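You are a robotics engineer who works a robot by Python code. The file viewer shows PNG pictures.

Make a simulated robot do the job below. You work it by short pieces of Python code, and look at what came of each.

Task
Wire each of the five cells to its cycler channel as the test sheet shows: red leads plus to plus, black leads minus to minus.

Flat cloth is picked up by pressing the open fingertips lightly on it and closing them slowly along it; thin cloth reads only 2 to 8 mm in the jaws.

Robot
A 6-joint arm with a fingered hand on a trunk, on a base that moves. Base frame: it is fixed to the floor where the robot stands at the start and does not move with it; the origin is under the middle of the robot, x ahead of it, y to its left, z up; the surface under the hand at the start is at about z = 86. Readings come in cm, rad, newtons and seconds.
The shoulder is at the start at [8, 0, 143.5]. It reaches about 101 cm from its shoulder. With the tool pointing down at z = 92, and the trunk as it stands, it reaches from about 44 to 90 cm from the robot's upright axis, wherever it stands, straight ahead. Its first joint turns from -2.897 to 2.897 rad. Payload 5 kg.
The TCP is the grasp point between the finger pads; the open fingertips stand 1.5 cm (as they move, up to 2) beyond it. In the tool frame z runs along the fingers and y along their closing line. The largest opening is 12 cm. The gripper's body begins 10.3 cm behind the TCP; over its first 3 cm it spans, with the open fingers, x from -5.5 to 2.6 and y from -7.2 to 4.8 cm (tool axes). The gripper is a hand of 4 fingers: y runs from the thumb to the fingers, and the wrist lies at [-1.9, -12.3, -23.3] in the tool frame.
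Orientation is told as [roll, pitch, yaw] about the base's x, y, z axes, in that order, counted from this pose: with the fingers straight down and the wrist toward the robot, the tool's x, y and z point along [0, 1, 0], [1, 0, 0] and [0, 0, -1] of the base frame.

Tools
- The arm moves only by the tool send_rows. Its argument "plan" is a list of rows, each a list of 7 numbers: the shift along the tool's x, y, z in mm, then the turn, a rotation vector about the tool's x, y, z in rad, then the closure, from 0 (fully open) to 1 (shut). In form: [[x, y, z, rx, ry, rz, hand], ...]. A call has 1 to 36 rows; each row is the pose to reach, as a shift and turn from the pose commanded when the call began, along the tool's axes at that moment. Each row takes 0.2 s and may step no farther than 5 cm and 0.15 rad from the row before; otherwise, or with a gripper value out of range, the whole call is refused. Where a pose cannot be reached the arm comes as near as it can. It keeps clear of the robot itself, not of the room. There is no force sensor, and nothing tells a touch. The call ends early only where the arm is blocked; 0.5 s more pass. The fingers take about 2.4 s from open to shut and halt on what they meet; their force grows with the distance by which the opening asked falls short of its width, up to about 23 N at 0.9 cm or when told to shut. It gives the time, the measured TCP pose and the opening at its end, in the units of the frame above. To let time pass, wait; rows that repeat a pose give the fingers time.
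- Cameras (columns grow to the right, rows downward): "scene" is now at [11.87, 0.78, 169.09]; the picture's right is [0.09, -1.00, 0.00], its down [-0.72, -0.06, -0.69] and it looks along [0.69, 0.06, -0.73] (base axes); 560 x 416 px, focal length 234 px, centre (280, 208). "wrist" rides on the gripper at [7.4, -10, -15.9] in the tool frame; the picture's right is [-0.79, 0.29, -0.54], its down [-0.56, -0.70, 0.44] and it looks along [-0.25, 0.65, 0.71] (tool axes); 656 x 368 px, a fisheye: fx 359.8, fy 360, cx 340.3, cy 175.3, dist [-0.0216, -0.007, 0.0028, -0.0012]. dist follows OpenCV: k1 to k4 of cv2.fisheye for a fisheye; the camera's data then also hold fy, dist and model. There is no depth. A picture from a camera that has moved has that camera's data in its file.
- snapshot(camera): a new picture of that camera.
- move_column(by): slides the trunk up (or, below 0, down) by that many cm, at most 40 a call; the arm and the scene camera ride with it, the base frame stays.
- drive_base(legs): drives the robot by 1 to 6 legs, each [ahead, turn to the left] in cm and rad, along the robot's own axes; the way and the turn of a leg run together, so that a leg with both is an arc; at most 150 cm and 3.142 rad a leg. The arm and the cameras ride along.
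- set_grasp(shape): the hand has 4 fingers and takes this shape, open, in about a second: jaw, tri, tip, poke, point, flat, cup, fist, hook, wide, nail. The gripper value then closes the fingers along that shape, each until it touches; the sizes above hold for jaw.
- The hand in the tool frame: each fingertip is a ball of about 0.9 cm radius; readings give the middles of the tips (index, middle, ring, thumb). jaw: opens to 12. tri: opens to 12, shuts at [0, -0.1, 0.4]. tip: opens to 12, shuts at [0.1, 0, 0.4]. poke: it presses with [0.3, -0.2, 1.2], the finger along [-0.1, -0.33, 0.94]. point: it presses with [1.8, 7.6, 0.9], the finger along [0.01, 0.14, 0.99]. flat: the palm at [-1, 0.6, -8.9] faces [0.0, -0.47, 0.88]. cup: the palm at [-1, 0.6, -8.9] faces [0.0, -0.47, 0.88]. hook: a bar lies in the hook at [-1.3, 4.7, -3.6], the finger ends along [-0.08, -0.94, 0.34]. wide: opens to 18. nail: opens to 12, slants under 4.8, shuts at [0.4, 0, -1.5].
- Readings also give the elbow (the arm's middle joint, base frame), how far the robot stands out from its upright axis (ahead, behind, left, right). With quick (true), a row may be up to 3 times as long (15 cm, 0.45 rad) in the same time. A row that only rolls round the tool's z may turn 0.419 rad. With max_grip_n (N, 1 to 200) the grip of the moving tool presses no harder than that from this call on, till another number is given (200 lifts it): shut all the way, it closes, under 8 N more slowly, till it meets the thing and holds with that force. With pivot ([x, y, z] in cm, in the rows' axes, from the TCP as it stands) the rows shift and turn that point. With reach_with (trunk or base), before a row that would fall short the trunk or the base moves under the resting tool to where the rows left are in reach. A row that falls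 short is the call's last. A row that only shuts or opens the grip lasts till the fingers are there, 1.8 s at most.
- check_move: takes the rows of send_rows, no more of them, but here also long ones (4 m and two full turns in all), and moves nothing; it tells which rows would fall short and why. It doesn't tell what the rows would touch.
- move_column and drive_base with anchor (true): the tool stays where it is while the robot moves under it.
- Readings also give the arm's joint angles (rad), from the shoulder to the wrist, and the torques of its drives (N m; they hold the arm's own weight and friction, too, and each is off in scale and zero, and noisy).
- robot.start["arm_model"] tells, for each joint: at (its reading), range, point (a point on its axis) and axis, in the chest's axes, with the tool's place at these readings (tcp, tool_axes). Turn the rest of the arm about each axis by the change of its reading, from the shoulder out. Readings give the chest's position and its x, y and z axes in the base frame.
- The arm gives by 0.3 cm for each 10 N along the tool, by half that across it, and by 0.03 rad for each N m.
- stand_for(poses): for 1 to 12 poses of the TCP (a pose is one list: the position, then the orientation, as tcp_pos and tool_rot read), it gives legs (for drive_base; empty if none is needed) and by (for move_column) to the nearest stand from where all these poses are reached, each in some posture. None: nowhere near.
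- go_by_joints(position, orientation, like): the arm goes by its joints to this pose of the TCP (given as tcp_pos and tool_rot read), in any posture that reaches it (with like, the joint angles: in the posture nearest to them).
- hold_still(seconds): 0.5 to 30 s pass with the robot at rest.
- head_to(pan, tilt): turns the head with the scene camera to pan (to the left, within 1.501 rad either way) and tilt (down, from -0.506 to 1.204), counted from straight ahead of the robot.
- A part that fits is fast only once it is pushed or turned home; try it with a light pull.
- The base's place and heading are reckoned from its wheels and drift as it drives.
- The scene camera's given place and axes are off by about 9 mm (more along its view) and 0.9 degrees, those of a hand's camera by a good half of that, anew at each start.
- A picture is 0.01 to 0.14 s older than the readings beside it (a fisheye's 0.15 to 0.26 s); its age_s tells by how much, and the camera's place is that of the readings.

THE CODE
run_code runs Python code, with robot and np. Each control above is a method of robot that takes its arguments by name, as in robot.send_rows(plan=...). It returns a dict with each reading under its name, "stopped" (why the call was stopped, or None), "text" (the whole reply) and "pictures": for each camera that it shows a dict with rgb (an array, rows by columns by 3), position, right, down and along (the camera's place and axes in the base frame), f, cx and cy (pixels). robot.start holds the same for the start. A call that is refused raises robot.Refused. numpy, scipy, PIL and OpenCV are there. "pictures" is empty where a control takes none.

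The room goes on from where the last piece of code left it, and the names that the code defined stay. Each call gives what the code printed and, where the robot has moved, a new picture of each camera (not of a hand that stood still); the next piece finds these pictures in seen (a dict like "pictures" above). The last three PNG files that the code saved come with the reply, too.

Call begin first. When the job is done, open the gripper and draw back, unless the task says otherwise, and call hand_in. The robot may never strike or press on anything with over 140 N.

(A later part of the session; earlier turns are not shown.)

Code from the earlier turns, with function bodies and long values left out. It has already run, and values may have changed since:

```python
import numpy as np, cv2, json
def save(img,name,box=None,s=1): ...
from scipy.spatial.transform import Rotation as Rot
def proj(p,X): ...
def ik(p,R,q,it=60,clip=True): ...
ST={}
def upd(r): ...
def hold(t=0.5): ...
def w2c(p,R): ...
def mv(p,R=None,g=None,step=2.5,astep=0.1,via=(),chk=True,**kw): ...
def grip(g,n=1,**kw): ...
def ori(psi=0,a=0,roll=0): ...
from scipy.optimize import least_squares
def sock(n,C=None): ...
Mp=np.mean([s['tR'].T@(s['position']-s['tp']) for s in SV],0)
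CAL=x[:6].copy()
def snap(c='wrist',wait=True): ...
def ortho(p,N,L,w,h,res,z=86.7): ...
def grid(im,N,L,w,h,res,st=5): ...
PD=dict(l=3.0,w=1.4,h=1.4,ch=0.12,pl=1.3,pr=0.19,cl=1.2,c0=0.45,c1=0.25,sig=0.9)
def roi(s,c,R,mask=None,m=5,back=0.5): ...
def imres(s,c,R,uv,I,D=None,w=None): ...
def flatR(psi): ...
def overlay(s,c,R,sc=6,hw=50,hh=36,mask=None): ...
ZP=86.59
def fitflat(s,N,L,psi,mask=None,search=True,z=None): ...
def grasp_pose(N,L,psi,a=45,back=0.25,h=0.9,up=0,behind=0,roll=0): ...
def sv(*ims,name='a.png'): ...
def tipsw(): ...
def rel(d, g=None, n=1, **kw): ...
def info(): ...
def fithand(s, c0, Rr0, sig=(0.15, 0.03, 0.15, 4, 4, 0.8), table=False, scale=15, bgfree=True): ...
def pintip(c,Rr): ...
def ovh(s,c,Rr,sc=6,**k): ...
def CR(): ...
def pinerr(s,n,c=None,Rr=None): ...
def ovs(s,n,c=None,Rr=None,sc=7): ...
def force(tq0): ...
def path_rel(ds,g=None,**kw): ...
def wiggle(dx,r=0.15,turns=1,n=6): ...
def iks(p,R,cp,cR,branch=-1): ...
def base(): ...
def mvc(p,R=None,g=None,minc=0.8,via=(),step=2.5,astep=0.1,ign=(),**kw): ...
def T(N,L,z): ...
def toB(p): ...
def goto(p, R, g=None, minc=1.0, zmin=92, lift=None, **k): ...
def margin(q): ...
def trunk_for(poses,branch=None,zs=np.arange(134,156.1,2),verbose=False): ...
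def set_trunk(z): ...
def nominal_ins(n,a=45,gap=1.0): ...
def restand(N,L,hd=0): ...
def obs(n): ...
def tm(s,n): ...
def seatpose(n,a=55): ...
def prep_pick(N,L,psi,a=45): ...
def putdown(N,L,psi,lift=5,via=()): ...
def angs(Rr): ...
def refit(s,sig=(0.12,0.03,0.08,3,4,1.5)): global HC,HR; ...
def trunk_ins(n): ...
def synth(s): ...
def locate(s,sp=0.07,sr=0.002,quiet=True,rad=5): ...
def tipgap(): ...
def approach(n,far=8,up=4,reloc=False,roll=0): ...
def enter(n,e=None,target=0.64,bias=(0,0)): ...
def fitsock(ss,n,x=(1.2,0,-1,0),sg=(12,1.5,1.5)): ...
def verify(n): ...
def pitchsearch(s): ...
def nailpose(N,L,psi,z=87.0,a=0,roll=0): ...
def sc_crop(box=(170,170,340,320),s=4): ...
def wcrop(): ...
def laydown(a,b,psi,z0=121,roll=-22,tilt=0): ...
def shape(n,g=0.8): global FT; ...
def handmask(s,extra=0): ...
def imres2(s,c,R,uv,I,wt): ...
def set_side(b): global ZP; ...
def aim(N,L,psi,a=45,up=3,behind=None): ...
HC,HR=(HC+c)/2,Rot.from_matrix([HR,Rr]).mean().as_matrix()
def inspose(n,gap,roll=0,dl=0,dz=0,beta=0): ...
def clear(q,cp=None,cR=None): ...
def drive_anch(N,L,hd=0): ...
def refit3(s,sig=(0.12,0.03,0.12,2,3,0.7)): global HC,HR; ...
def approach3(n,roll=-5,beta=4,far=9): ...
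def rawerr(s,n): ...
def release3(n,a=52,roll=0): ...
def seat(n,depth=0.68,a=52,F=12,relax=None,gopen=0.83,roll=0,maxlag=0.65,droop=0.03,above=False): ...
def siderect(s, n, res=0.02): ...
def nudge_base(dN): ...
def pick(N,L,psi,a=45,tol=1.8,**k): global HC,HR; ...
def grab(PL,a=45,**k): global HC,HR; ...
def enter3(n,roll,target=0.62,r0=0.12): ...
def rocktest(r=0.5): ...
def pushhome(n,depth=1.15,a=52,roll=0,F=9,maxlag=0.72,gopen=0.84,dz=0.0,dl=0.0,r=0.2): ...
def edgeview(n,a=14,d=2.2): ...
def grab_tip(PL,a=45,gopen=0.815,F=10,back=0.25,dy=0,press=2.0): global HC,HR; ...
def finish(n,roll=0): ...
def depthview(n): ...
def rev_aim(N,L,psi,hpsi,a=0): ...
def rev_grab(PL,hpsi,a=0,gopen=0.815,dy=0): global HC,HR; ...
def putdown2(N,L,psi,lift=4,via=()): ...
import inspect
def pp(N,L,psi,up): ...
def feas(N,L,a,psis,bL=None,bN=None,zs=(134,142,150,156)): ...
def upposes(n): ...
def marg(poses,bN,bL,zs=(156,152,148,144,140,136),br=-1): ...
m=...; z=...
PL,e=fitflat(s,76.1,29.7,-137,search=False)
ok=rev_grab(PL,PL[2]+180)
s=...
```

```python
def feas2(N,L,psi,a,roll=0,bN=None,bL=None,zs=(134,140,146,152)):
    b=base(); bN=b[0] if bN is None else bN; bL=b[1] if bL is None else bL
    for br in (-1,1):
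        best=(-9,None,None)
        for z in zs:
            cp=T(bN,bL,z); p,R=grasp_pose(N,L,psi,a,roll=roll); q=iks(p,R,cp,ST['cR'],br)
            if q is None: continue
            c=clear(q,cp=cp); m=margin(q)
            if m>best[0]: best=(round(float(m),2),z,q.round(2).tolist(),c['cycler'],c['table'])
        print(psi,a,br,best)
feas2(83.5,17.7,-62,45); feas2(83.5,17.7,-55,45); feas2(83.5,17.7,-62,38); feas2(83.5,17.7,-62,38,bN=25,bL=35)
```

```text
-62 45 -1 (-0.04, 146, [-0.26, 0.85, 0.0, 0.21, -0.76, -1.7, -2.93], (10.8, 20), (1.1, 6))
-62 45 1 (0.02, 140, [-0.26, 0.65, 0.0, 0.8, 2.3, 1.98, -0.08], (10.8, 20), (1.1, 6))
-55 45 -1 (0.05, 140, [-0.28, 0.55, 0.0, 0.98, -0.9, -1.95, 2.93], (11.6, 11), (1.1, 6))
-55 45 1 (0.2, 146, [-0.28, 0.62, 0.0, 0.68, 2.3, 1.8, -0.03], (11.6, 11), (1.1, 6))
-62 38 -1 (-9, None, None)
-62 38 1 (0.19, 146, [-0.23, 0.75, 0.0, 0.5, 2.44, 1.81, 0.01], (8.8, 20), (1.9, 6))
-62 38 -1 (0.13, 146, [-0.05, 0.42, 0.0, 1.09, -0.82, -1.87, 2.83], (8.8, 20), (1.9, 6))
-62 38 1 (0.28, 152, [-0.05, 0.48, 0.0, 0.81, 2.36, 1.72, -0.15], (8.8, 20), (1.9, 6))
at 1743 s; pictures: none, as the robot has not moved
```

```python
for bN,bL in ((22,38),(23,42)): feas2(83.5,17.7,-62,38,bN=bN,bL=bL); print(marg([nominal_ins('B-',a=38,gap=7),nominal_ins('B-',a=38,gap=-1),seatpose('B-',52)],bN,bL), marg(upposes('4-'),bN,bL))
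```

```text
-62 38 -1 (0.16, 146, [0.01, 0.51, 0.0, 0.93, -0.83, -1.79, 2.84], (8.8, 20), (1.9, 6))
-62 38 1 (0.3, 152, [0.01, 0.62, 0.0, 0.55, 2.34, 1.6, -0.1], (8.8, 20), (1.9, 6))
(0.5, 148) (-9, None)
-62 38 -1 (0.22, 146, [0.08, 0.48, 0.0, 0.98, -0.85, -1.75, 2.78], (8.8, 20), (1.9, 6))
-62 38 1 (0.39, 152, [0.08, 0.57, 0.0, 0.64, 2.31, 1.58, -0.18], (8.8, 20), (1.9, 6))
(0.5, 148) (-9, None)
at 1743 s; pictures: none, as the robot has not moved
```

```python
r=restand(21.5,38); shape('tip'); z=prep_pick(83.5,17.7,-62,38); set_trunk(z); ok=pick(83.5,17.7,-62,38); print(ok); info()
```

```text
drive [[0.0, 1.38], [14.86, 0.0], [0.0, -1.39]] None [2.152e+01 3.776e+01 2.000e-02]
coarse 599.0 0.06 [ 1.6 -0.1  0. ]
[24, 29] [-1.862 -0.093  0.033 -0.061] 0.21
[23, 26] [-0.001 -0.     0.031 -0.   ] 0.16
[24, 26] [-0.002 -0.001  0.03  -0.   ] 0.16
base [2.175e+01 3.783e+01 2.000e-02]
pick margin 0.03 150.0
res flat/side 6.11 5.65
fit [ 83.77  17.96 -61.36] side
down 7 2.9 [87.26 87.4 ]
tips [[0.17, 1.25, 0.47], [0.06, -1.46, 0.29]]
angs [-2.4 37.8] [ 0.3 37.4] res 11.2 8.0 c [ 0.09 -0.19  1.  ] [-0.01 -0.21  0.91] tip [ 2.26 -0.23  2.65]
True
tcp [83.54 18.55 89.67] tipz [89.4  89.48] tips [0.17, 1.25, 0.47] [0.06, -1.46, 0.29] gap 0.97 tq [-0.31, 18.07, -0.03, 11.18, -2.14, -0.7, -0.12] None
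at 1776 s; pictures: scene, wrist, a.png
```

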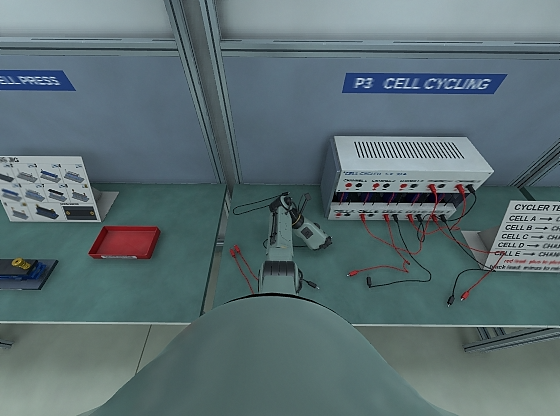

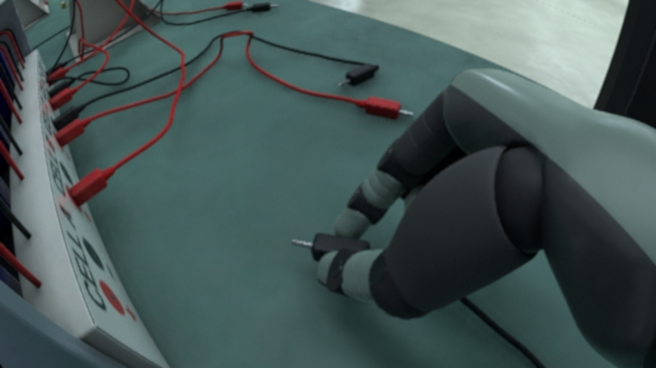

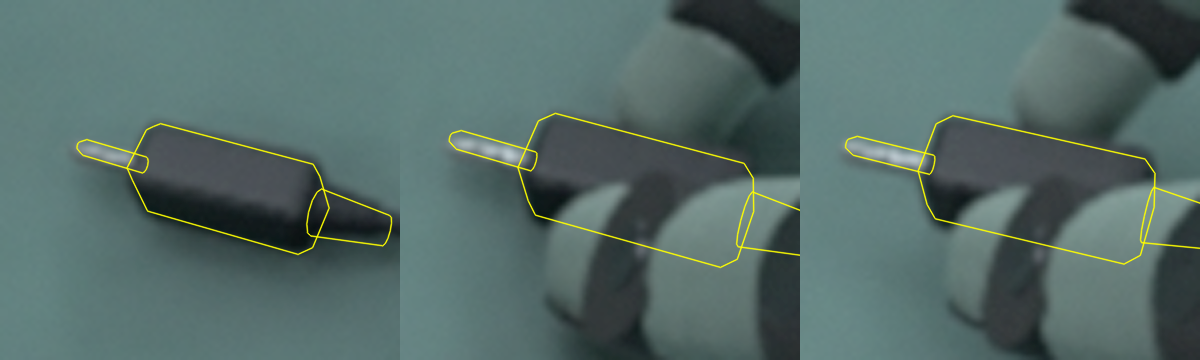

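```python
n='B-'; rel([0,0,2.5],n=3); mvc(T(82,6,94),ori(-25,38),step=1.2); trunk_ins(n); s,im=approach(n,far=7,up=2.5,roll=6); sv(im,ovs(s,n,sc=3)); info()
```

```text
ins margin 0.35 150.0
refit [ 2.2 33.2] c [ 0.09 -0.18  0.87] tip [ 2.48 -0.3   2.43] res 7.9 gap 0.88
refit [ 3.6 32.4] c [ 0.07 -0.18  0.9 ] tip [ 2.48 -0.36  2.43] res 6.3 gap 0.98
loc 5 [ 0.02 -0.1   0.11] [-0.2  1.  -0.4] rms 0.11
err [-0.95 -0.25 -0.12] [ 0.2 -0.2] [[0.17, 1.25, 0.47], [0.18, -1.56, 0.38]]
tcp [92.25 -3.37 90.35] tipz [89.92 90.28] tips [0.17, 1.25, 0.47] [0.18, -1.56, 0.38] gap 0.98 tq [-0.83, 20.03, -0.16, 15.55, -0.91, 0.89, -0.13] None
at 1785 s; pictures: scene, wrist, a.png
```

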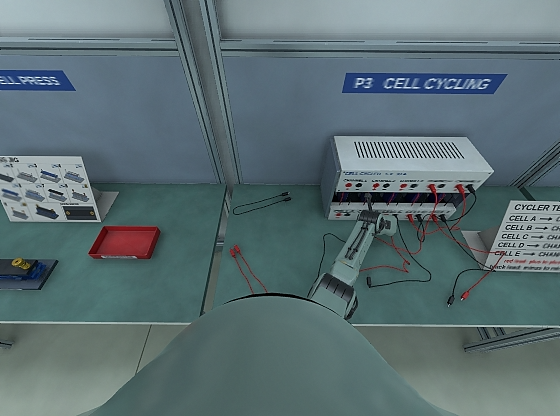

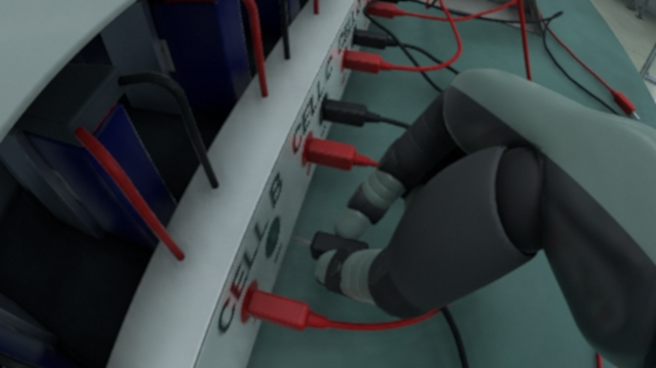

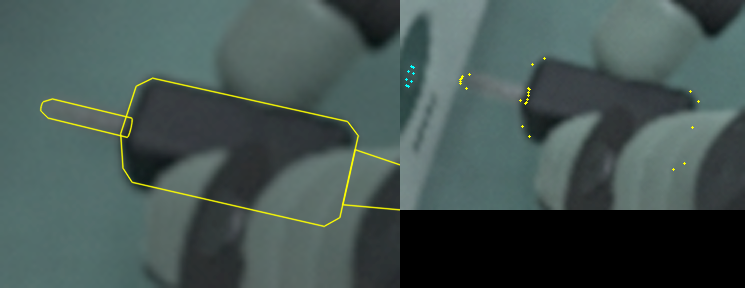

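```python
print(clear(ik(*w2c(ST['p']+CR()[:,0]*1.9,ST['R']),ST['q'])[0]))
ok,ims=enter(n,pinerr(s,n)[0]); print(ok,ST['depth']); sv(*ims)
```

```text
{'cycler': (1.5, 20), 'sheet': (36.1, 4), 'wall': (23.6, 0), 'table': (5.0, 1)}
pre [-0.55  0.08  0.03]
(few patches)cmd 0.05 [-0.02  0.07 -0.  ] [ 3.  0. -1.] 2.73
(few patches)cmd 0.35 [-0.02  0.01  0.2 ] [ 7.  1. -2.] 2.76
(few patches)cmd 0.60 [-0.    0.12  0.1 ] [11.  1. -4.] 2.7
False -0.003146779096945316
at 1794 s; pictures: scene, wrist, a.png
```

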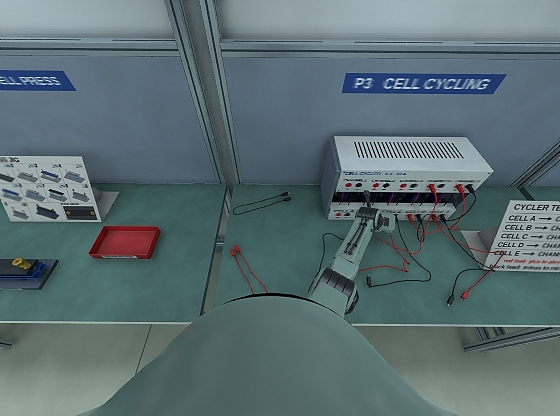

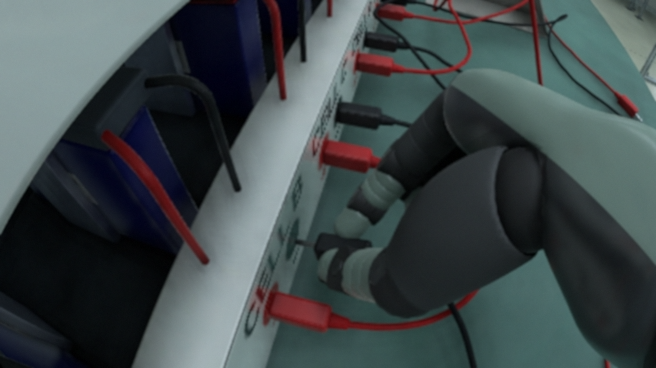

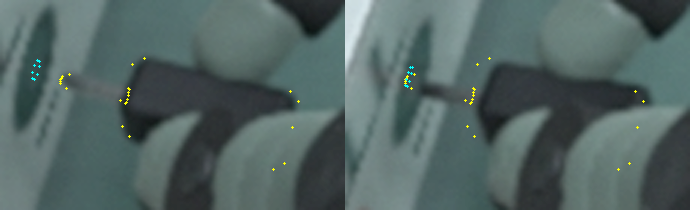

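```python
path_rel([[-0.6,0,0],[-2.5,0,0.5],[-5,0,1.5]]); hold(0.5); s=snap(); print(s['tips'][[0,3]], PD)
ims=[]
for side in (False,True):
    set_side(side); c0=HC.copy(); c0[1]=s['tips'][[0,3],1].mean()+0.07
    R0=ori(0,0).T@ori(0,0)  # dummy
    a0=np.radians(33); R0=np.array([[np.cos(a0),0,np.sin(a0)],[0,-1,0],[np.sin(a0),0,-np.cos(a0)]]).T
    c,Rr,d,e=fithand(s,c0,R0,sig=(0.3,0.03,0.3,5,5,2)); print(side,c.round(2),angs(Rr),pintip(c,Rr).round(2),round(e,2)); ims.append(ovh(s,c,Rr,5,hh=45))
sv(*ims)
```

```text
[[ 0.22  1.31  0.55]
 [ 0.22 -1.5   0.39]] {'l': np.float64(3.142155579090401), 'w': np.float64(1.1553873336912939), 'h': np.float64(1.389511731865519), 'ch': np.float64(0.18605751867186862), 'pl': np.float64(1.2879647588406804), 'pr': 0.14, 'cl': 1.2, 'c0': np.float64(0.39341423229787664), 'c1': 0.25, 'sig': np.float64(1.2721645253918406)}
False [-0.09 -0.03  1.21] [ 1.  37.7] [ 2.17 -0.09  2.95] 6.06
True [-0.07 -0.08  1.15] [ 3.5 33.3] [ 2.31 -0.25  2.72] 6.26
at 1796 s; pictures: scene, wrist, a.png
```

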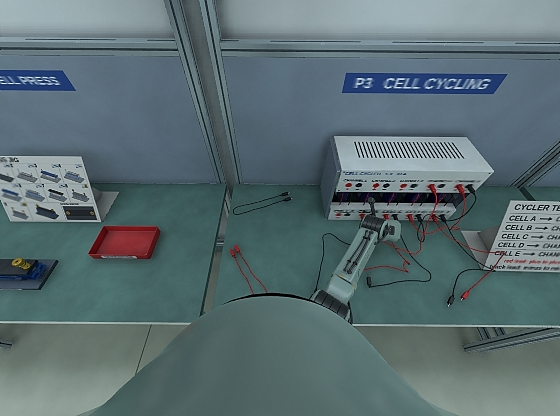

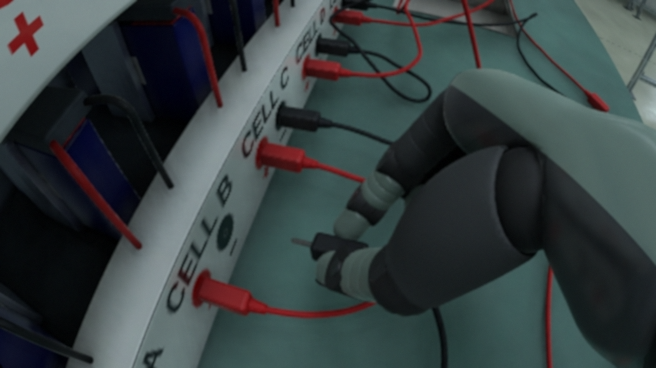

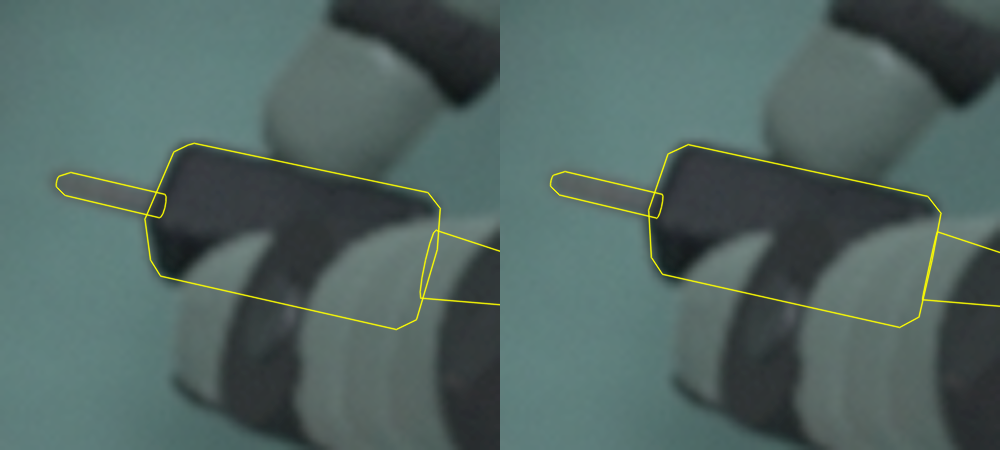

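```python
set_side(False); c0=HC.copy(); c0[1]=-0.02
HC,HR,d,e=fithand(s,c0,R0,sig=(0.3,0.03,0.3,5,5,1.2)); HC,HR,d,e=fithand(s,HC,HR,sig=(0.15,0.02,0.15,4,4,0.6)); print(HC.round(2),angs(HR),pintip(HC,HR).round(2),e)
s,im=approach(n,far=4.5,up=1.5,roll=6); sv(im,ovs(s,n,sc=3))
ok,ims=enter(n,pinerr(s,n)[0]); print(ok,ST['depth']); sv(im,*ims)
```

```text
[-0.09 -0.03  1.21] [ 1.  37.9] [ 2.17 -0.08  2.96] 6.054276167261567
refit [ 0.1 39. ] c [-0.09 -0.03  1.23] tip [ 2.13 -0.03  3.03] res 6.4 gap 0.56
Traceback (most recent call last):
  File "code166", line 3, in <module>
    s,im=approach(n,far=4.5,up=1.5,roll=6); sv(im,ovs(s,n,sc=3))
         ~~~~~~~~^^^^^^^^^^^^^^^^^^^^^^^^^
  File "code87", line 8, in approach
    mvc(*inspose(n,3.0,dz=0.3,roll=roll),step=1.0); s=snap(); refit(s); im=ovh(s,HC,HR,4)
    ~~~^^^^^^^^^^^^^^^^^^^^^^^^^^^^^^^^^^^^^^^^^^^
  File "code38", line 8, in mvc
    if e>0.3 or j>0.6: raise RuntimeError(f'path bad err {e:.2f} jump {j:.2f} q {sm[int(np.argmax([x[1] for x in sm]))][0].round(2)}')
                       ^^^^^^^^^^^^^^^^^^^^^^^^^^^^^^^^^^^^^^^^^^^^^^^^^^^^^^^^^^^^^^^^^^^^^^^^^^^^^^^^^^^^^^^^^^^^^^^^^^^^^^^^^^^^^^^
RuntimeError: path bad err 0.00 jump 1.70 q [ 0.49  0.74  0.    0.73 -0.38 -1.35  3.  ]
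at 1798 s; pictures: scene, wrist
```

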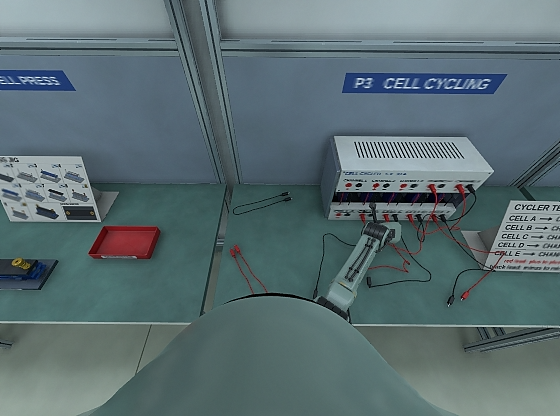

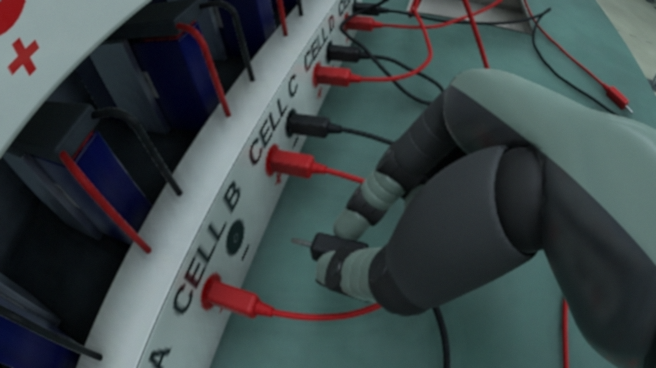

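```python
import types
for k,v in list(globals().items()):
    if isinstance(v,types.FunctionType):
        try: src=inspect.getsource(v)
        except Exception: continue
        g=set(v.__code__.co_names)
        for c_ in v.__code__.co_consts:
            if isinstance(c_,types.CodeType): g|=set(c_.co_names)
        hit=g&{'R0','a0','c0','d','e','c','t0','m','z','x','r','n','s','im','ims','ok','PL','pp','feas','marg','n_','ps','side','Rr','time'}
        if hit: print(k,hit)
```

```text
rpy2R {'R0'}
R2rpy {'R0'}
fitflat {'x'}
fithand {'x'}
locate {'x'}
fitsock {'x'}
finefit {'x'}
at 1798 s; pictures: none, as the robot has not moved
```

```python
R0=np.array([[0,1.,0],[1,0,0],[0,0,-1]]); upd(ST['r']); print(np.round(ST['R']-inspose(n,4.5,dz=1.5,roll=6)[1],2)); print(ik(*w2c(ST['p'],ST['R']),ST['q'])[0].round(2),ST['q'].round(2))
assert np.abs(ST['R']-inspose(n,4.5,dz=1.5,roll=6)[1]).max()<0.08
s,im=approach(n,far=4.5,up=1.5,roll=6); sv(im,ovs(s,n,sc=3))
ok,ims=enter(n,pinerr(s,n)[0]); print(ok,ST['depth']); sv(im,*ims)
```

```text
[[ 0.02 -0.02 -0.02]
 [-0.   -0.   -0.02]
 [-0.02  0.   -0.02]]
[ 0.64  0.39  0.    1.2  -0.22 -0.81  1.29] [ 0.64  0.39  0.    1.2  -0.22 -0.81  1.3 ]
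refit [-0.7 39.9] c [-0.09 -0.03  1.25] tip [2.1  0.01 3.08] res 6.2 gap 0.56
refit [-1.2 40.8] c [-0.09 -0.02  1.25] tip [2.08 0.04 3.12] res 5.7 gap 0.56
loc 6 [ 0.04 -0.1  -0.08] [-0.6  0.4 -0.1] rms 0.07
err [-0.99  0.03  0.01] [ 0.4 -0.1] [[0.22, 1.31, 0.55], [0.22, -1.5, 0.39]]
pre [-0.47  0.03 -0.01]
cmd 0.05 [-0.01  0.07  0.12] [1. 1. 1.] 2.8
cmd 0.35 [ 0.13 -0.07  0.08] [ 6. -1. -2.] 2.74
cmd 0.60 [ 0.17 -0.13  0.06] [ 9.  1. -1.] 2.85
False 0.17053207606647264
at 1809 s; pictures: scene, wrist, a.png
```

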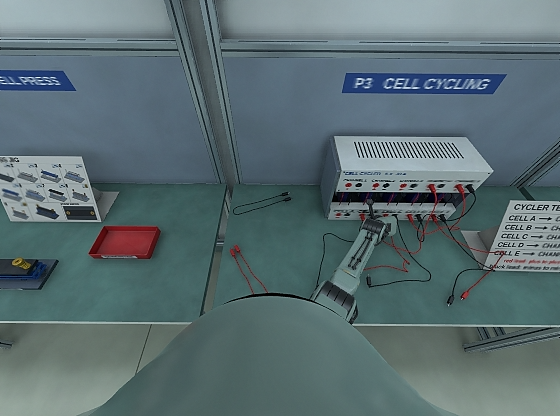

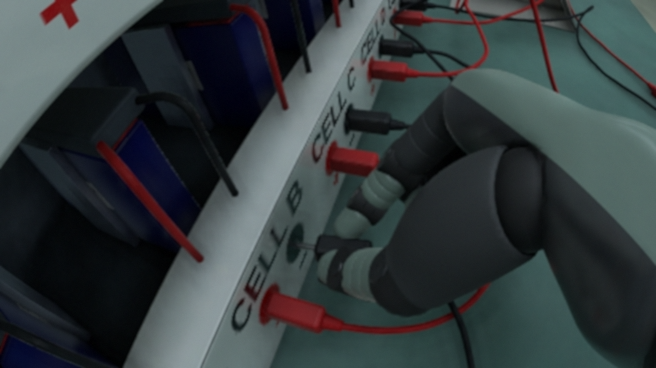

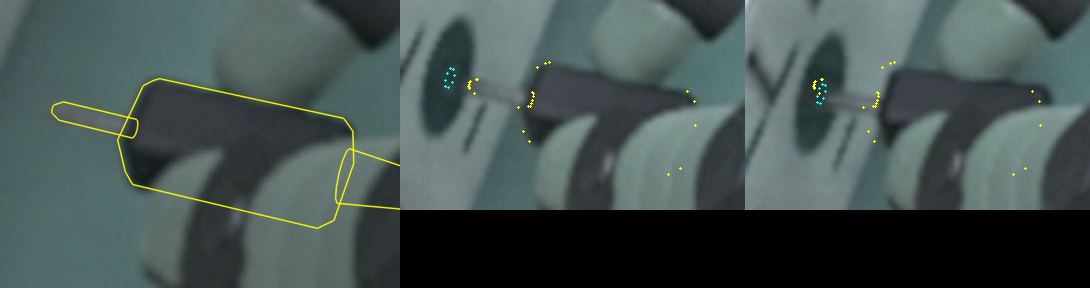

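```python
path_rel([[-0.6,0,0],[-2.5,0,0.5],[-6,0,2]]); hold(0.5); s=snap(); refit(s,sig=(0.3,0.03,0.2,4,6,1.5))
putdown2(84,7,-15,lift=3)
PL,s=aim(84,7,-35,40); sv(overlay(s,T(PL[0],PL[1],ZP),flatR(PL[2]),4,hh=45),grid(ortho(s,84,7,14,14,0.035,86.8),84,7,14,14,0.035,2))
```

```text
refit [-1.3 40.8] c [-0.1  -0.02  1.11] tip [2.07 0.04 2.98] res 7.4 gap 1.03
res flat/side 5.86 5.26
fit [ 83.9    6.6  -38.44] side
at 1822 s; pictures: scene, wrist, a.png
```

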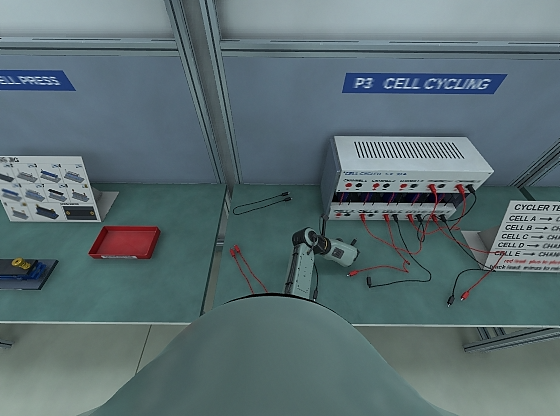

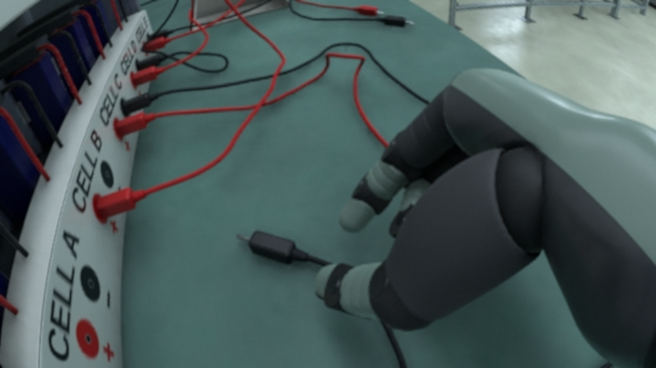

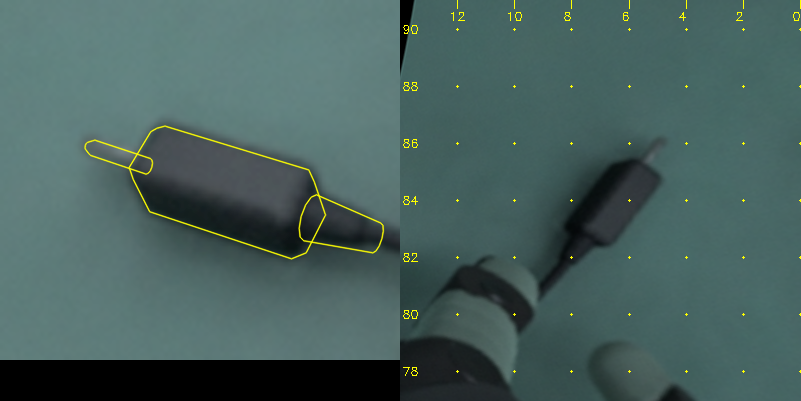

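```python
s1_=s
Rv=ori(-10,8,-22); cam=Mp+CAL[:3]; Pv=T(83.9,6.6,86.7)+np.array([-3,0,22.5])-Rv@cam
mvc(Pv,Rv,via=[(ST['p']+[0,0,4],ST['R'])]); s2_=snap(); print(toB(s2_['position']).round(1))
ims=[]
for sd in (False,True):
    set_side(sd)
    for s_ in (s1_,s2_):
        x_,e_=fitflat(s_,*PL,search=False); print(sd,x_.round(2),round(e_,2)); ims.append(overlay(s_,T(x_[0],x_[1],ZP),flatR(x_[2]),3,hh=45))
sv(*ims)
```

```text
[ 80.9   7.2 109.4]
False [ 83.9    6.44 -39.72] 5.87
code19:46: RuntimeWarning: Mean of empty slice.
  A,sd,_=layers(s,c,R,uv,D); bg=1-A.sum(1); x=(uv-uv.mean(0))/30
numpy/_core/_methods.py:136: RuntimeWarning: invalid value encountered in divide
  ret = um.true_divide(
numpy/_core/fromnumeric.py:3860: RuntimeWarning: Mean of empty slice.
  return _methods._mean(a, axis=axis, dtype=dtype,
numpy/_core/_methods.py:144: RuntimeWarning: invalid value encountered in scalar divide
  ret = ret.dtype.type(ret / rcount)
False [ 83.9    6.6  -38.44] nan
True [ 83.9    6.6  -38.43] 5.17
True [ 83.9    6.6  -38.44] nan
at 1825 s; pictures: scene, wrist, a.png
```

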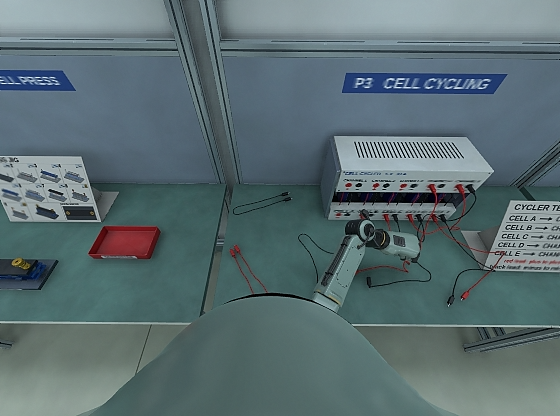

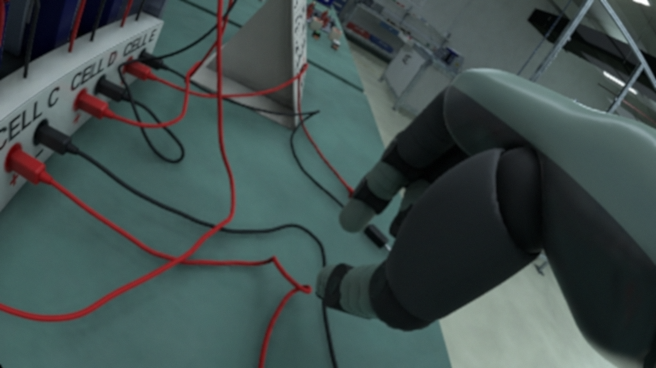

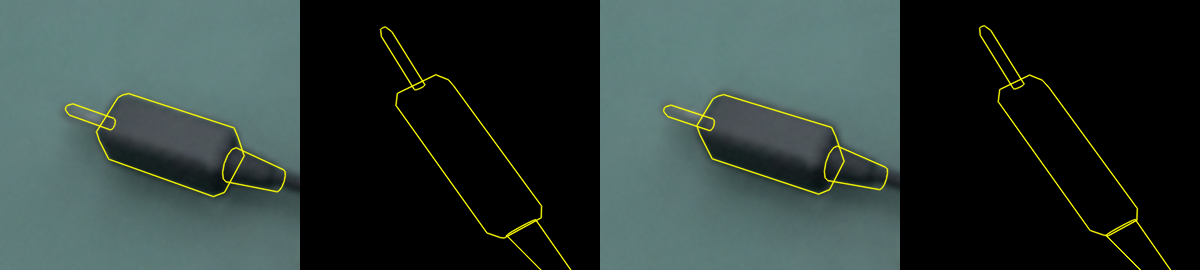

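```python
def topview(N,L,psi,h=23.5,roll=24,a=18):
    Rv=ori(psi,a,roll); cam=Mp+CAL[:3]; Pv=T(N,L,86.7)+np.array([0,0,h])-flatR(psi)[:,0]*2.5-Rv@cam
    goto(Pv,Rv,step=1.5); return snap()
s2_=topview(83.9,6.6,-25,h=25); print(toB(s2_['position']).round(1), toB(ST['p']).round(1))
ims=[]
for sd in (False,True):
    set_side(sd)
    for s_ in (s1_,s2_):
        x_,e_=fitflat(s_,*PL,search=False); print(sd,x_.round(2),round(e_,2)); ims.append(overlay(s_,T(x_[0],x_[1],ZP),flatR(x_[2]),3,hh=45))
sv(*ims)
```

```text
[ 81.8   7.6 111.6] [78.4  6.4 92.4]
False [ 83.9    6.44 -39.72] 5.87
False [ 83.93   6.5  -39.57] 6.63
True [ 83.9    6.6  -38.43] 5.17
True [ 83.87   6.48 -38.47] 6.49
at 1828 s; pictures: scene, wrist, a.png
```

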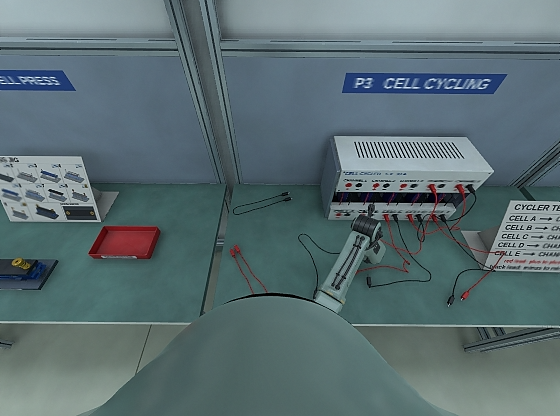

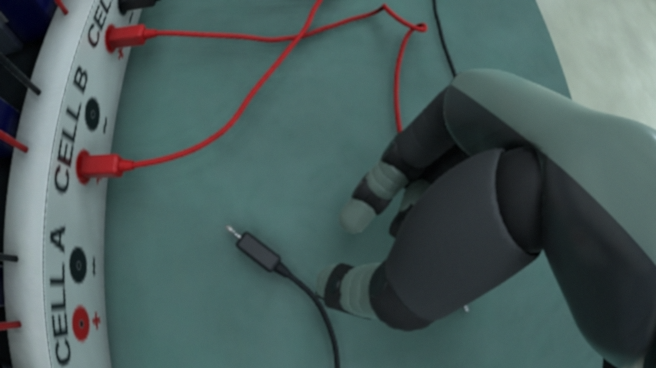

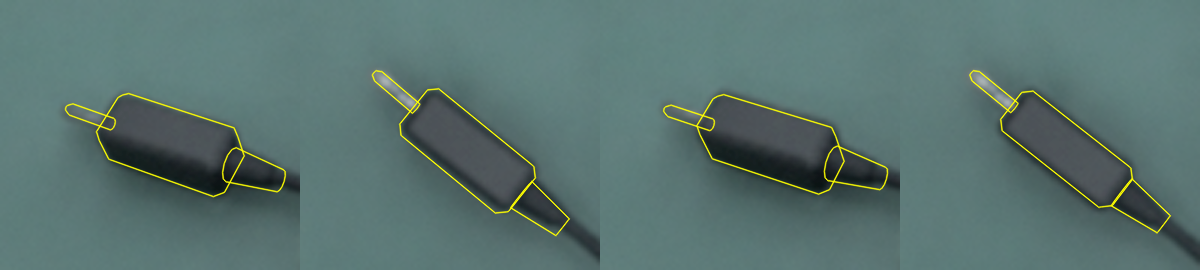

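```python
def fitdim(views,PL):
    set_side(False); keep=dict(PD); dat=[]
    for s_ in views:
        uv,I=roi(s_,T(PL[0],PL[1],86.65),flatR(PL[2]),handmask(s_),m=6); dat.append((s_,uv,I))
    def f(x):
        PD['w'],PD['h'],PD['l'],PD['pl']=x[3],x[4],x[5],x[6]
        Rp=flatR(x[2])@Rot.from_euler('xy',np.radians(x[8:10])).as_matrix()
        return np.concatenate([imres(s_,T(x[0],x[1],x[7]),Rp,uv,I).ravel()/15 for s_,uv,I in dat]+[x[8:10]/5])
    so=least_squares(f,np.r_[PL,1.28,1.28,3.14,1.29,86.65,0,0],x_scale=[.1,.1,2,.1,.1,.1,.1,.1,3,3],loss='soft_l1',max_nfev=30); PD.update(keep)
    print(so.x.round(2),np.sqrt(np.mean(so.fun**2))*15); return so.x
xx=fitdim([s1_,s2_],PL)
```

```text
[ 8.389e+01  6.490e+00 -3.887e+01  1.240e+00  1.560e+00  3.150e+00
  1.270e+00  8.656e+01 -1.540e+00 -4.000e-02] 5.452953332863945
at 1828 s; pictures: none, as the robot has not moved
```

```python
ANCH={}
def grab_tip(PL,a=45,gopen=0.815,F=10,back=0.25,dy=0,press=2.0):
    global HC,HR
    off=flatR(PL[2])[:,1]*dy; zc=87.65 if a>20 else 87.45
    def gp(**k): p,R=grasp_pose(*PL,a,back=back,**k); return p+off,R
    grip(gopen); mv(*gp(up=2.4),step=1.5); hold(0.5); tq=np.array(ST['r']['joint torques'])
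    e=gp(up=2.4)[0]-ST['p']
    rel(np.r_[e[:2]*0.7,e[2]]-[0,0,0.8],n=2); 
    if -force(tq)[2]>5: rel([0,0,1.5]); raise RuntimeError('contact high up')
    rel([0,0,-(1.6-(zc-86.65))],n=2)
    for i in range(8):
        Fz=-force(tq)[2]; tz=tipsw()[[0,3],2]
        if Fz>press+1 and tz.mean()<zc: break
        if Fz>7: rel([0,0,2],n=2); raise RuntimeError(f'early contact {tz}')
        rel([0,0,-0.13])
    print('down',i,round(Fz,1),tipsw()[[0,3],2].round(2))
    grip(1.0,3,max_grip_n=F); s1=snap()
    c0=s1['R'].T@(T(PL[0],PL[1],ZP)-s1['p']); c0[1]=s1['tips'][[0,3],1].mean()+0.07; Rr0=s1['R'].T@flatR(PL[2])
    c1,Rr1,d,e1=fithand(s1,c0,Rr0,sig=(0.3,0.08,0.06,2,0.5,3))
    ANCH.update(y=0.5*(c1[1]+c0[1]),yaw=angs(Rr1)[0]*0.7,mid=s1['tips'][[0,3],1].mean())
    rel([0,0,2.5],n=4); s2=snap(); HC,HR=c1,Rr1; refit(s2); c2,Rr2=HC,HR
    print('tips',s1['tips'][[0,3]].tolist(),s2['tips'][[0,3]].tolist()); print('angs',angs(Rr1),angs(Rr2),'res',round(e1,1),'c',c0.round(2),c1.round(2),c2.round(2),'tip',pintip(c1,Rr1).round(2),pintip(c2,Rr2).round(2))
    return [ovh(s1,c1,Rr1,4,hh=45),ovh(s2,c2,Rr2,4,hh=45)]
_grab=grab_tip
def refit(s,sig=(0.15,0.02,0.12,3,5,0.4)):
    global HC,HR
    c0=HC.copy(); c0[1]=ANCH['y']+0.5*(s['tips'][[0,3],1].mean()-ANCH['mid'])
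    Rr=HR@Rot.from_euler('z',np.radians(ANCH['yaw']-angs(HR)[0])).as_matrix()
    assert abs(angs(Rr)[0]-ANCH['yaw'])<0.3,(angs(Rr),ANCH)
    c,Rr,d,e=fithand(s,c0,Rr,sig=sig); HC,HR=c,Rr; print('refit',angs(Rr),'c',c.round(2),'tip',pintip(c,Rr).round(2),'res',round(e,1),'gap',round(tipgap(),2)); return d,e
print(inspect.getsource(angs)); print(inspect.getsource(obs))
set_side(True); PL=np.array([83.88,6.52,-38.5]); goto(*grasp_pose(*PL,42,up=4),step=1.5); ims=grab(PL,42); sv(*ims)
```

```text
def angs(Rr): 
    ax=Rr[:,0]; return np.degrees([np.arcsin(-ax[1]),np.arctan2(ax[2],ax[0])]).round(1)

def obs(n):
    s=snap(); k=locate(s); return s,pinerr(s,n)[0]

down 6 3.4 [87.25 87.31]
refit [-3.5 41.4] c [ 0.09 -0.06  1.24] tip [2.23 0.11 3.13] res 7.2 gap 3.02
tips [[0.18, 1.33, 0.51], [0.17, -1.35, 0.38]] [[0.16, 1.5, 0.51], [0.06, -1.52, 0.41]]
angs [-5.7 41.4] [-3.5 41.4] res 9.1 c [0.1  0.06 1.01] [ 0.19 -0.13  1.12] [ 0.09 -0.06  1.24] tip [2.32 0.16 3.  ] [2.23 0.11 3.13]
at 1840 s; pictures: scene, wrist, a.png
```

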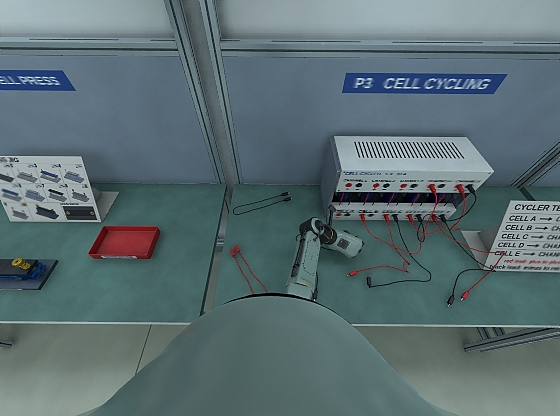

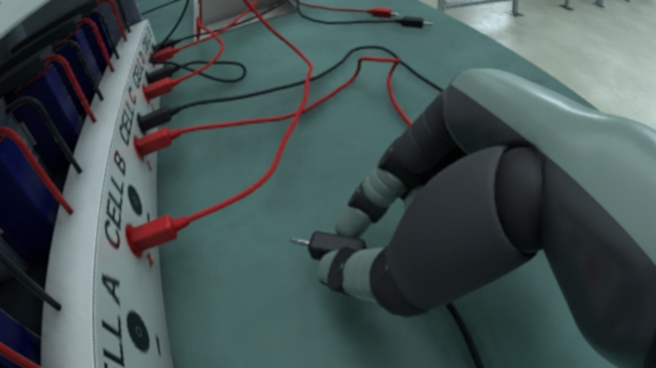

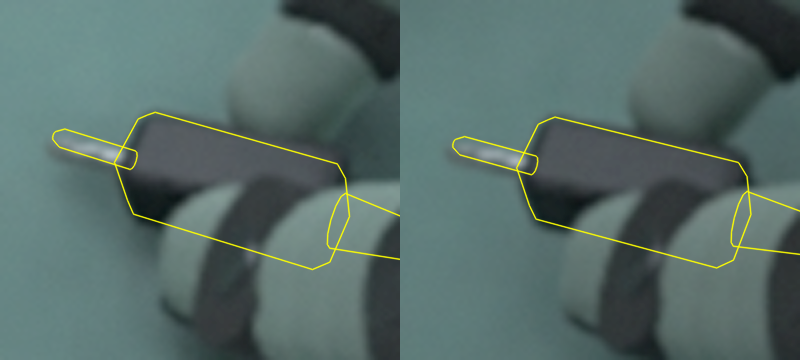

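```python
rel([0,0,2],n=3); goto(*inspose(n,6,dz=2,roll=6),step=1.2); hold(0.5); s=snap(); print(s['tips'][[0,3]].tolist()); mid=s['tips'][[0,3],1].mean()
def mkR(yaw,pitch,roll=0):
    a=np.radians(pitch); M=np.array([[np.cos(a),0,np.sin(a)],[0,-1,0],[np.sin(a),0,-np.cos(a)]]).T
    return M@Rot.from_euler('z',np.radians(yaw)).as_matrix()@Rot.from_euler('x',np.radians(roll)).as_matrix()
res=[]
for sd in (False,True):
    set_side(sd)
    for rl in (-20,0,20):
        c,Rr,d,e=fithand(s,np.array([0.1,mid+0.05,1.1]),mkR(0,40,rl),sig=(0.4,0.02,0.4,20,8,0.5))
        res.append((e,sd,c,Rr)); print(sd,rl,round(rl+d[3],1),c.round(2),angs(Rr),pintip(c,Rr).round(2),round(e,2))
res.sort(key=lambda t:t[0]); ims=[]
for e,sd,c,Rr in res[:2]: set_side(sd); ims.append(ovh(s,c,Rr,5,hh=45))
sv(*ims); save(s['rgb'][205:280,275:385],'b.png',None,8)
```

```text
[[0.19, 1.4, 0.5], [0.26, -1.39, 0.29]]
False -20 1.0 [0.12 0.07 1.32] [-0.7 43.8] [2.19 0.11 3.3 ] 6.37
False 0 1.1 [0.13 0.05 1.29] [-0.5 43.3] [2.21 0.08 3.25] 6.33
False 20 1.1 [0.14 0.03 1.25] [-0.2 42.7] [2.24 0.04 3.19] 6.33
True -20 -2.8 [ 0.24 -0.2   0.89] [ 2.9 36.1] [ 2.55 -0.35  2.57] 7.04
True 0 -1.4 [0.13 0.01 1.26] [ 1.5 39. ] [ 2.35 -0.07  3.06] 7.53
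True 20 19.9 [0.13 0.01 1.26] [ 0.5 41.3] [ 2.28 -0.02  3.15] 7.92
at 1845 s; pictures: scene, wrist, a.png, b.png
```

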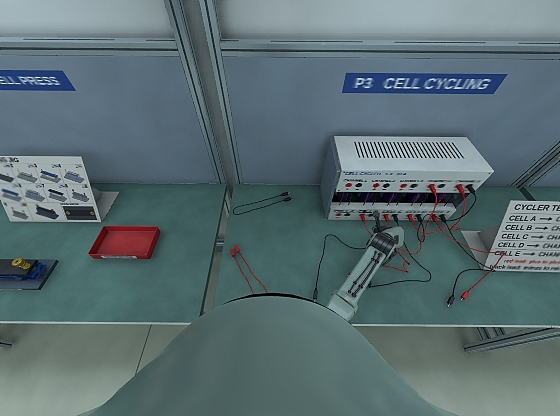

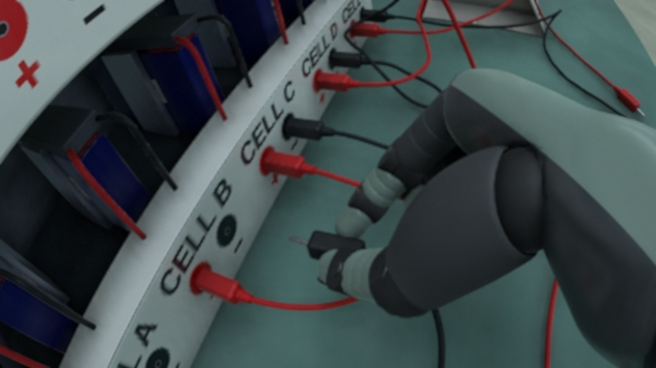

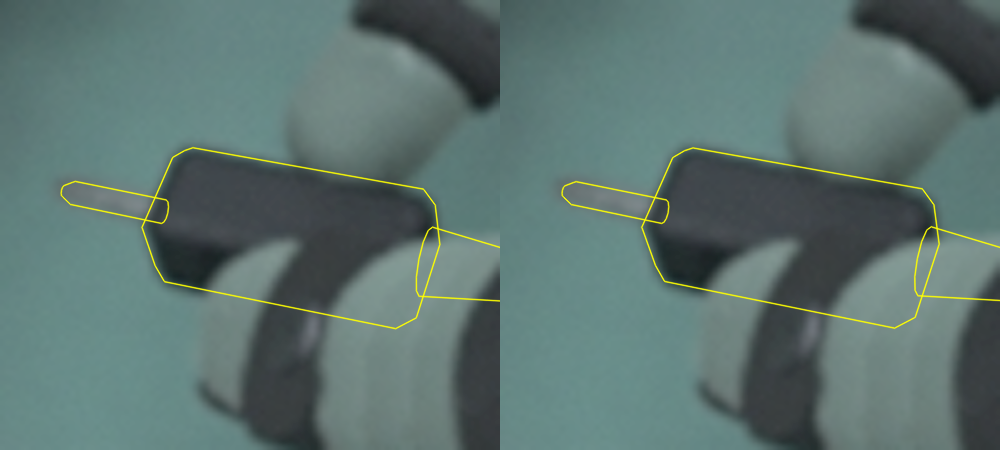

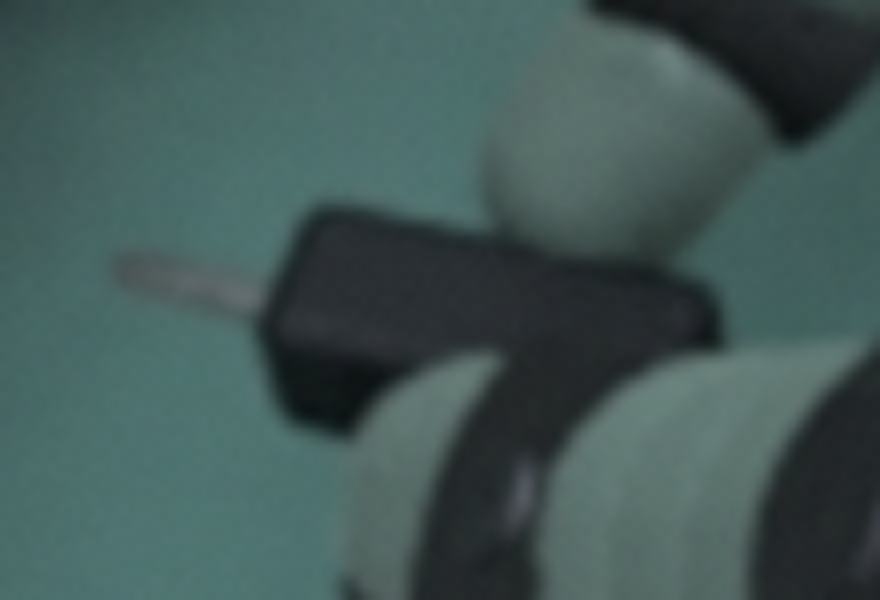

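```python
set_side(False); e,sd,HC,HR=res[0]; ANCH.update(y=0.04,yaw=-0.2,mid=mid)
s,im=approach(n,far=4.5,up=1.0,roll=6)
def crop_at(s,n,sc=6,hw=30,hh=22):
    u=proj(s,sock(n))[0]; x0,y0=int(u[0])-hw//2,int(u[1])-hh; im=cv2.resize(s['rgb'][y0:y0+2*hh,x0:x0+2*hw],None,fx=sc,fy=sc,interpolation=cv2.INTER_CUBIC)
    im=(255*np.clip(im/150.,0,1)**0.75).astype(np.uint8)
    for P,col in ((sock(n),(0,255,255)),(s['p']+s['R']@pintip(HC,HR),(255,255,0))):
        v=(proj(s,P)[0]-[x0,y0]+0.5)*sc; cv2.circle(im,(int(v[0]),int(v[1])),2,col,-1)
    return im
e=pinerr(s,n)[0]; path_rel([[-0.45-e[0],-e[1]*0.7,-e[2]*0.7]])
for i in range(2):
    s,e=obs(n)
    if np.hypot(e[1],e[2])<0.06: break
    path_rel([[0,-e[1]*0.7,-e[2]*0.7]])
s,e=obs(n); cmd=e[0]; tq=np.array(ST['r']['joint torques']); ims=[crop_at(s,n)]; print(e.round(2))
for i in range(5):
    dx=0.25 if i==0 else 0.13; path_rel([[dx,0,0]]); cmd+=dx; s,e=obs(n); F=force(tq); print(round(cmd,2),e.round(2),F.round(1)); ims.append(crop_at(s,n))
    if F[0]>4.5: break
while len(ims)<6: ims.append(ims[0]*0)
save(np.vstack([np.hstack(ims[:3]),np.hstack(ims[3:])]),'a.png')
```

```text
refit [-0.4 43.9] c [0.14 0.04 1.26] tip [2.2  0.06 3.25] res 5.2 gap 2.79
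refit [-0.4 42.8] c [0.14 0.04 1.27] tip [2.23 0.06 3.21] res 5.5 gap 2.79
loc 6 [ 0.   -0.1   0.01] [-0.3  0.   0.2] rms 0.05
err [-0.86 -0.04 -0.1 ] [-0.   0.2] [[0.19, 1.4, 0.5], [0.26, -1.39, 0.29]]
[-0.5   0.02  0.01]
-0.25 [-0.19  0.01  0.  ] [-2.1  0.5  1.1]
-0.12 [-0.07 -0.   -0.03] [-2.3  1.2  1.5]
0.01 [ 0.12 -0.02  0.05] [ 3.  -0.7 -2.5]
0.14 [ 0.22 -0.05 -0.05] [ 2.3 -0.7 -1. ]
0.27 [ 0.34 -0.01 -0.02] [ 5.4 -2.  -3.3]
at 1856 s; pictures: scene, wrist, a.png
```

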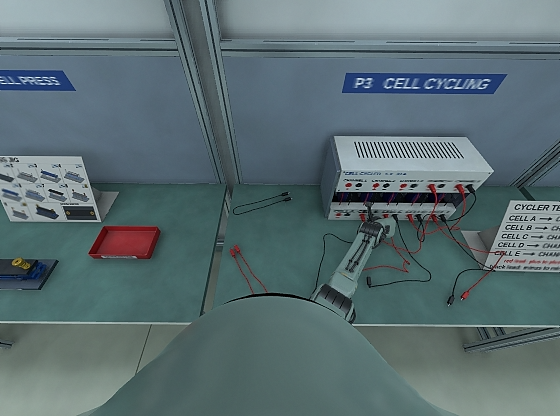

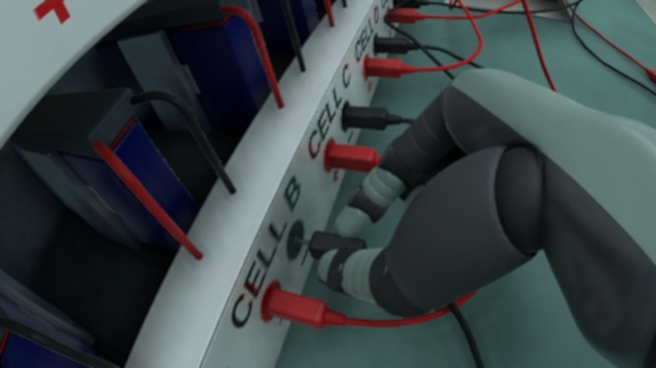

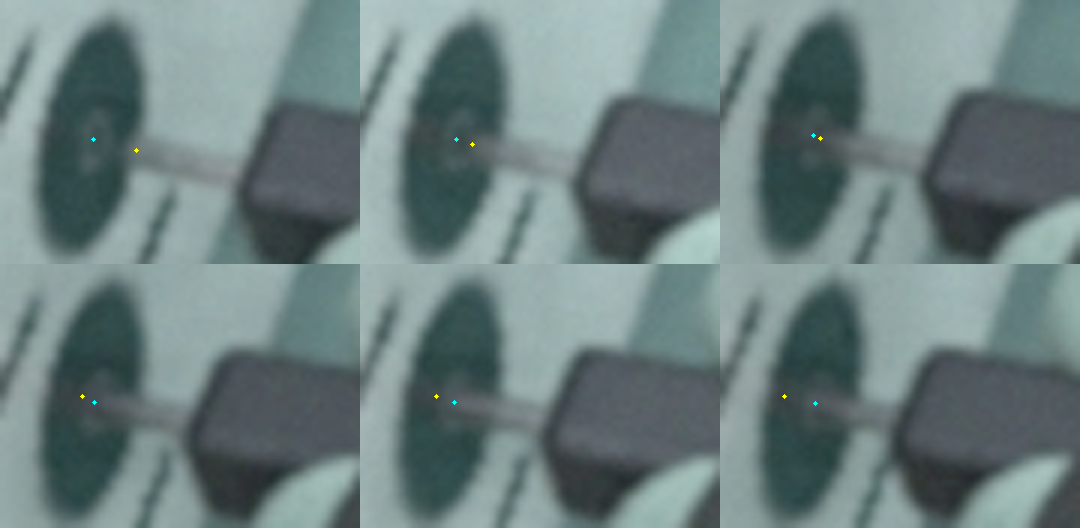

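```python
ims=[]
for i in range(3):
    wiggle(0.2,r=0.1); cmd+=0.2; s,e=obs(n); F=force(tq); print(round(cmd,2),e.round(2),F.round(1),round(tipgap(),2)); ims.append(crop_at(s,n))
    if e[0]>0.66 or cmd-e[0]>0.4: break
ST['lag']=cmd-e[0]; ST['depth']=e[0]; sv(*ims)
```

```text
0.47 [ 0.46 -0.09 -0.1 ] [ 4.1 -0.6 -1.6] 2.67
0.67 [ 0.67  0.02 -0.08] [ 4.9 -2.5 -2.6] 2.76
at 1861 s; pictures: scene, wrist, a.png
```

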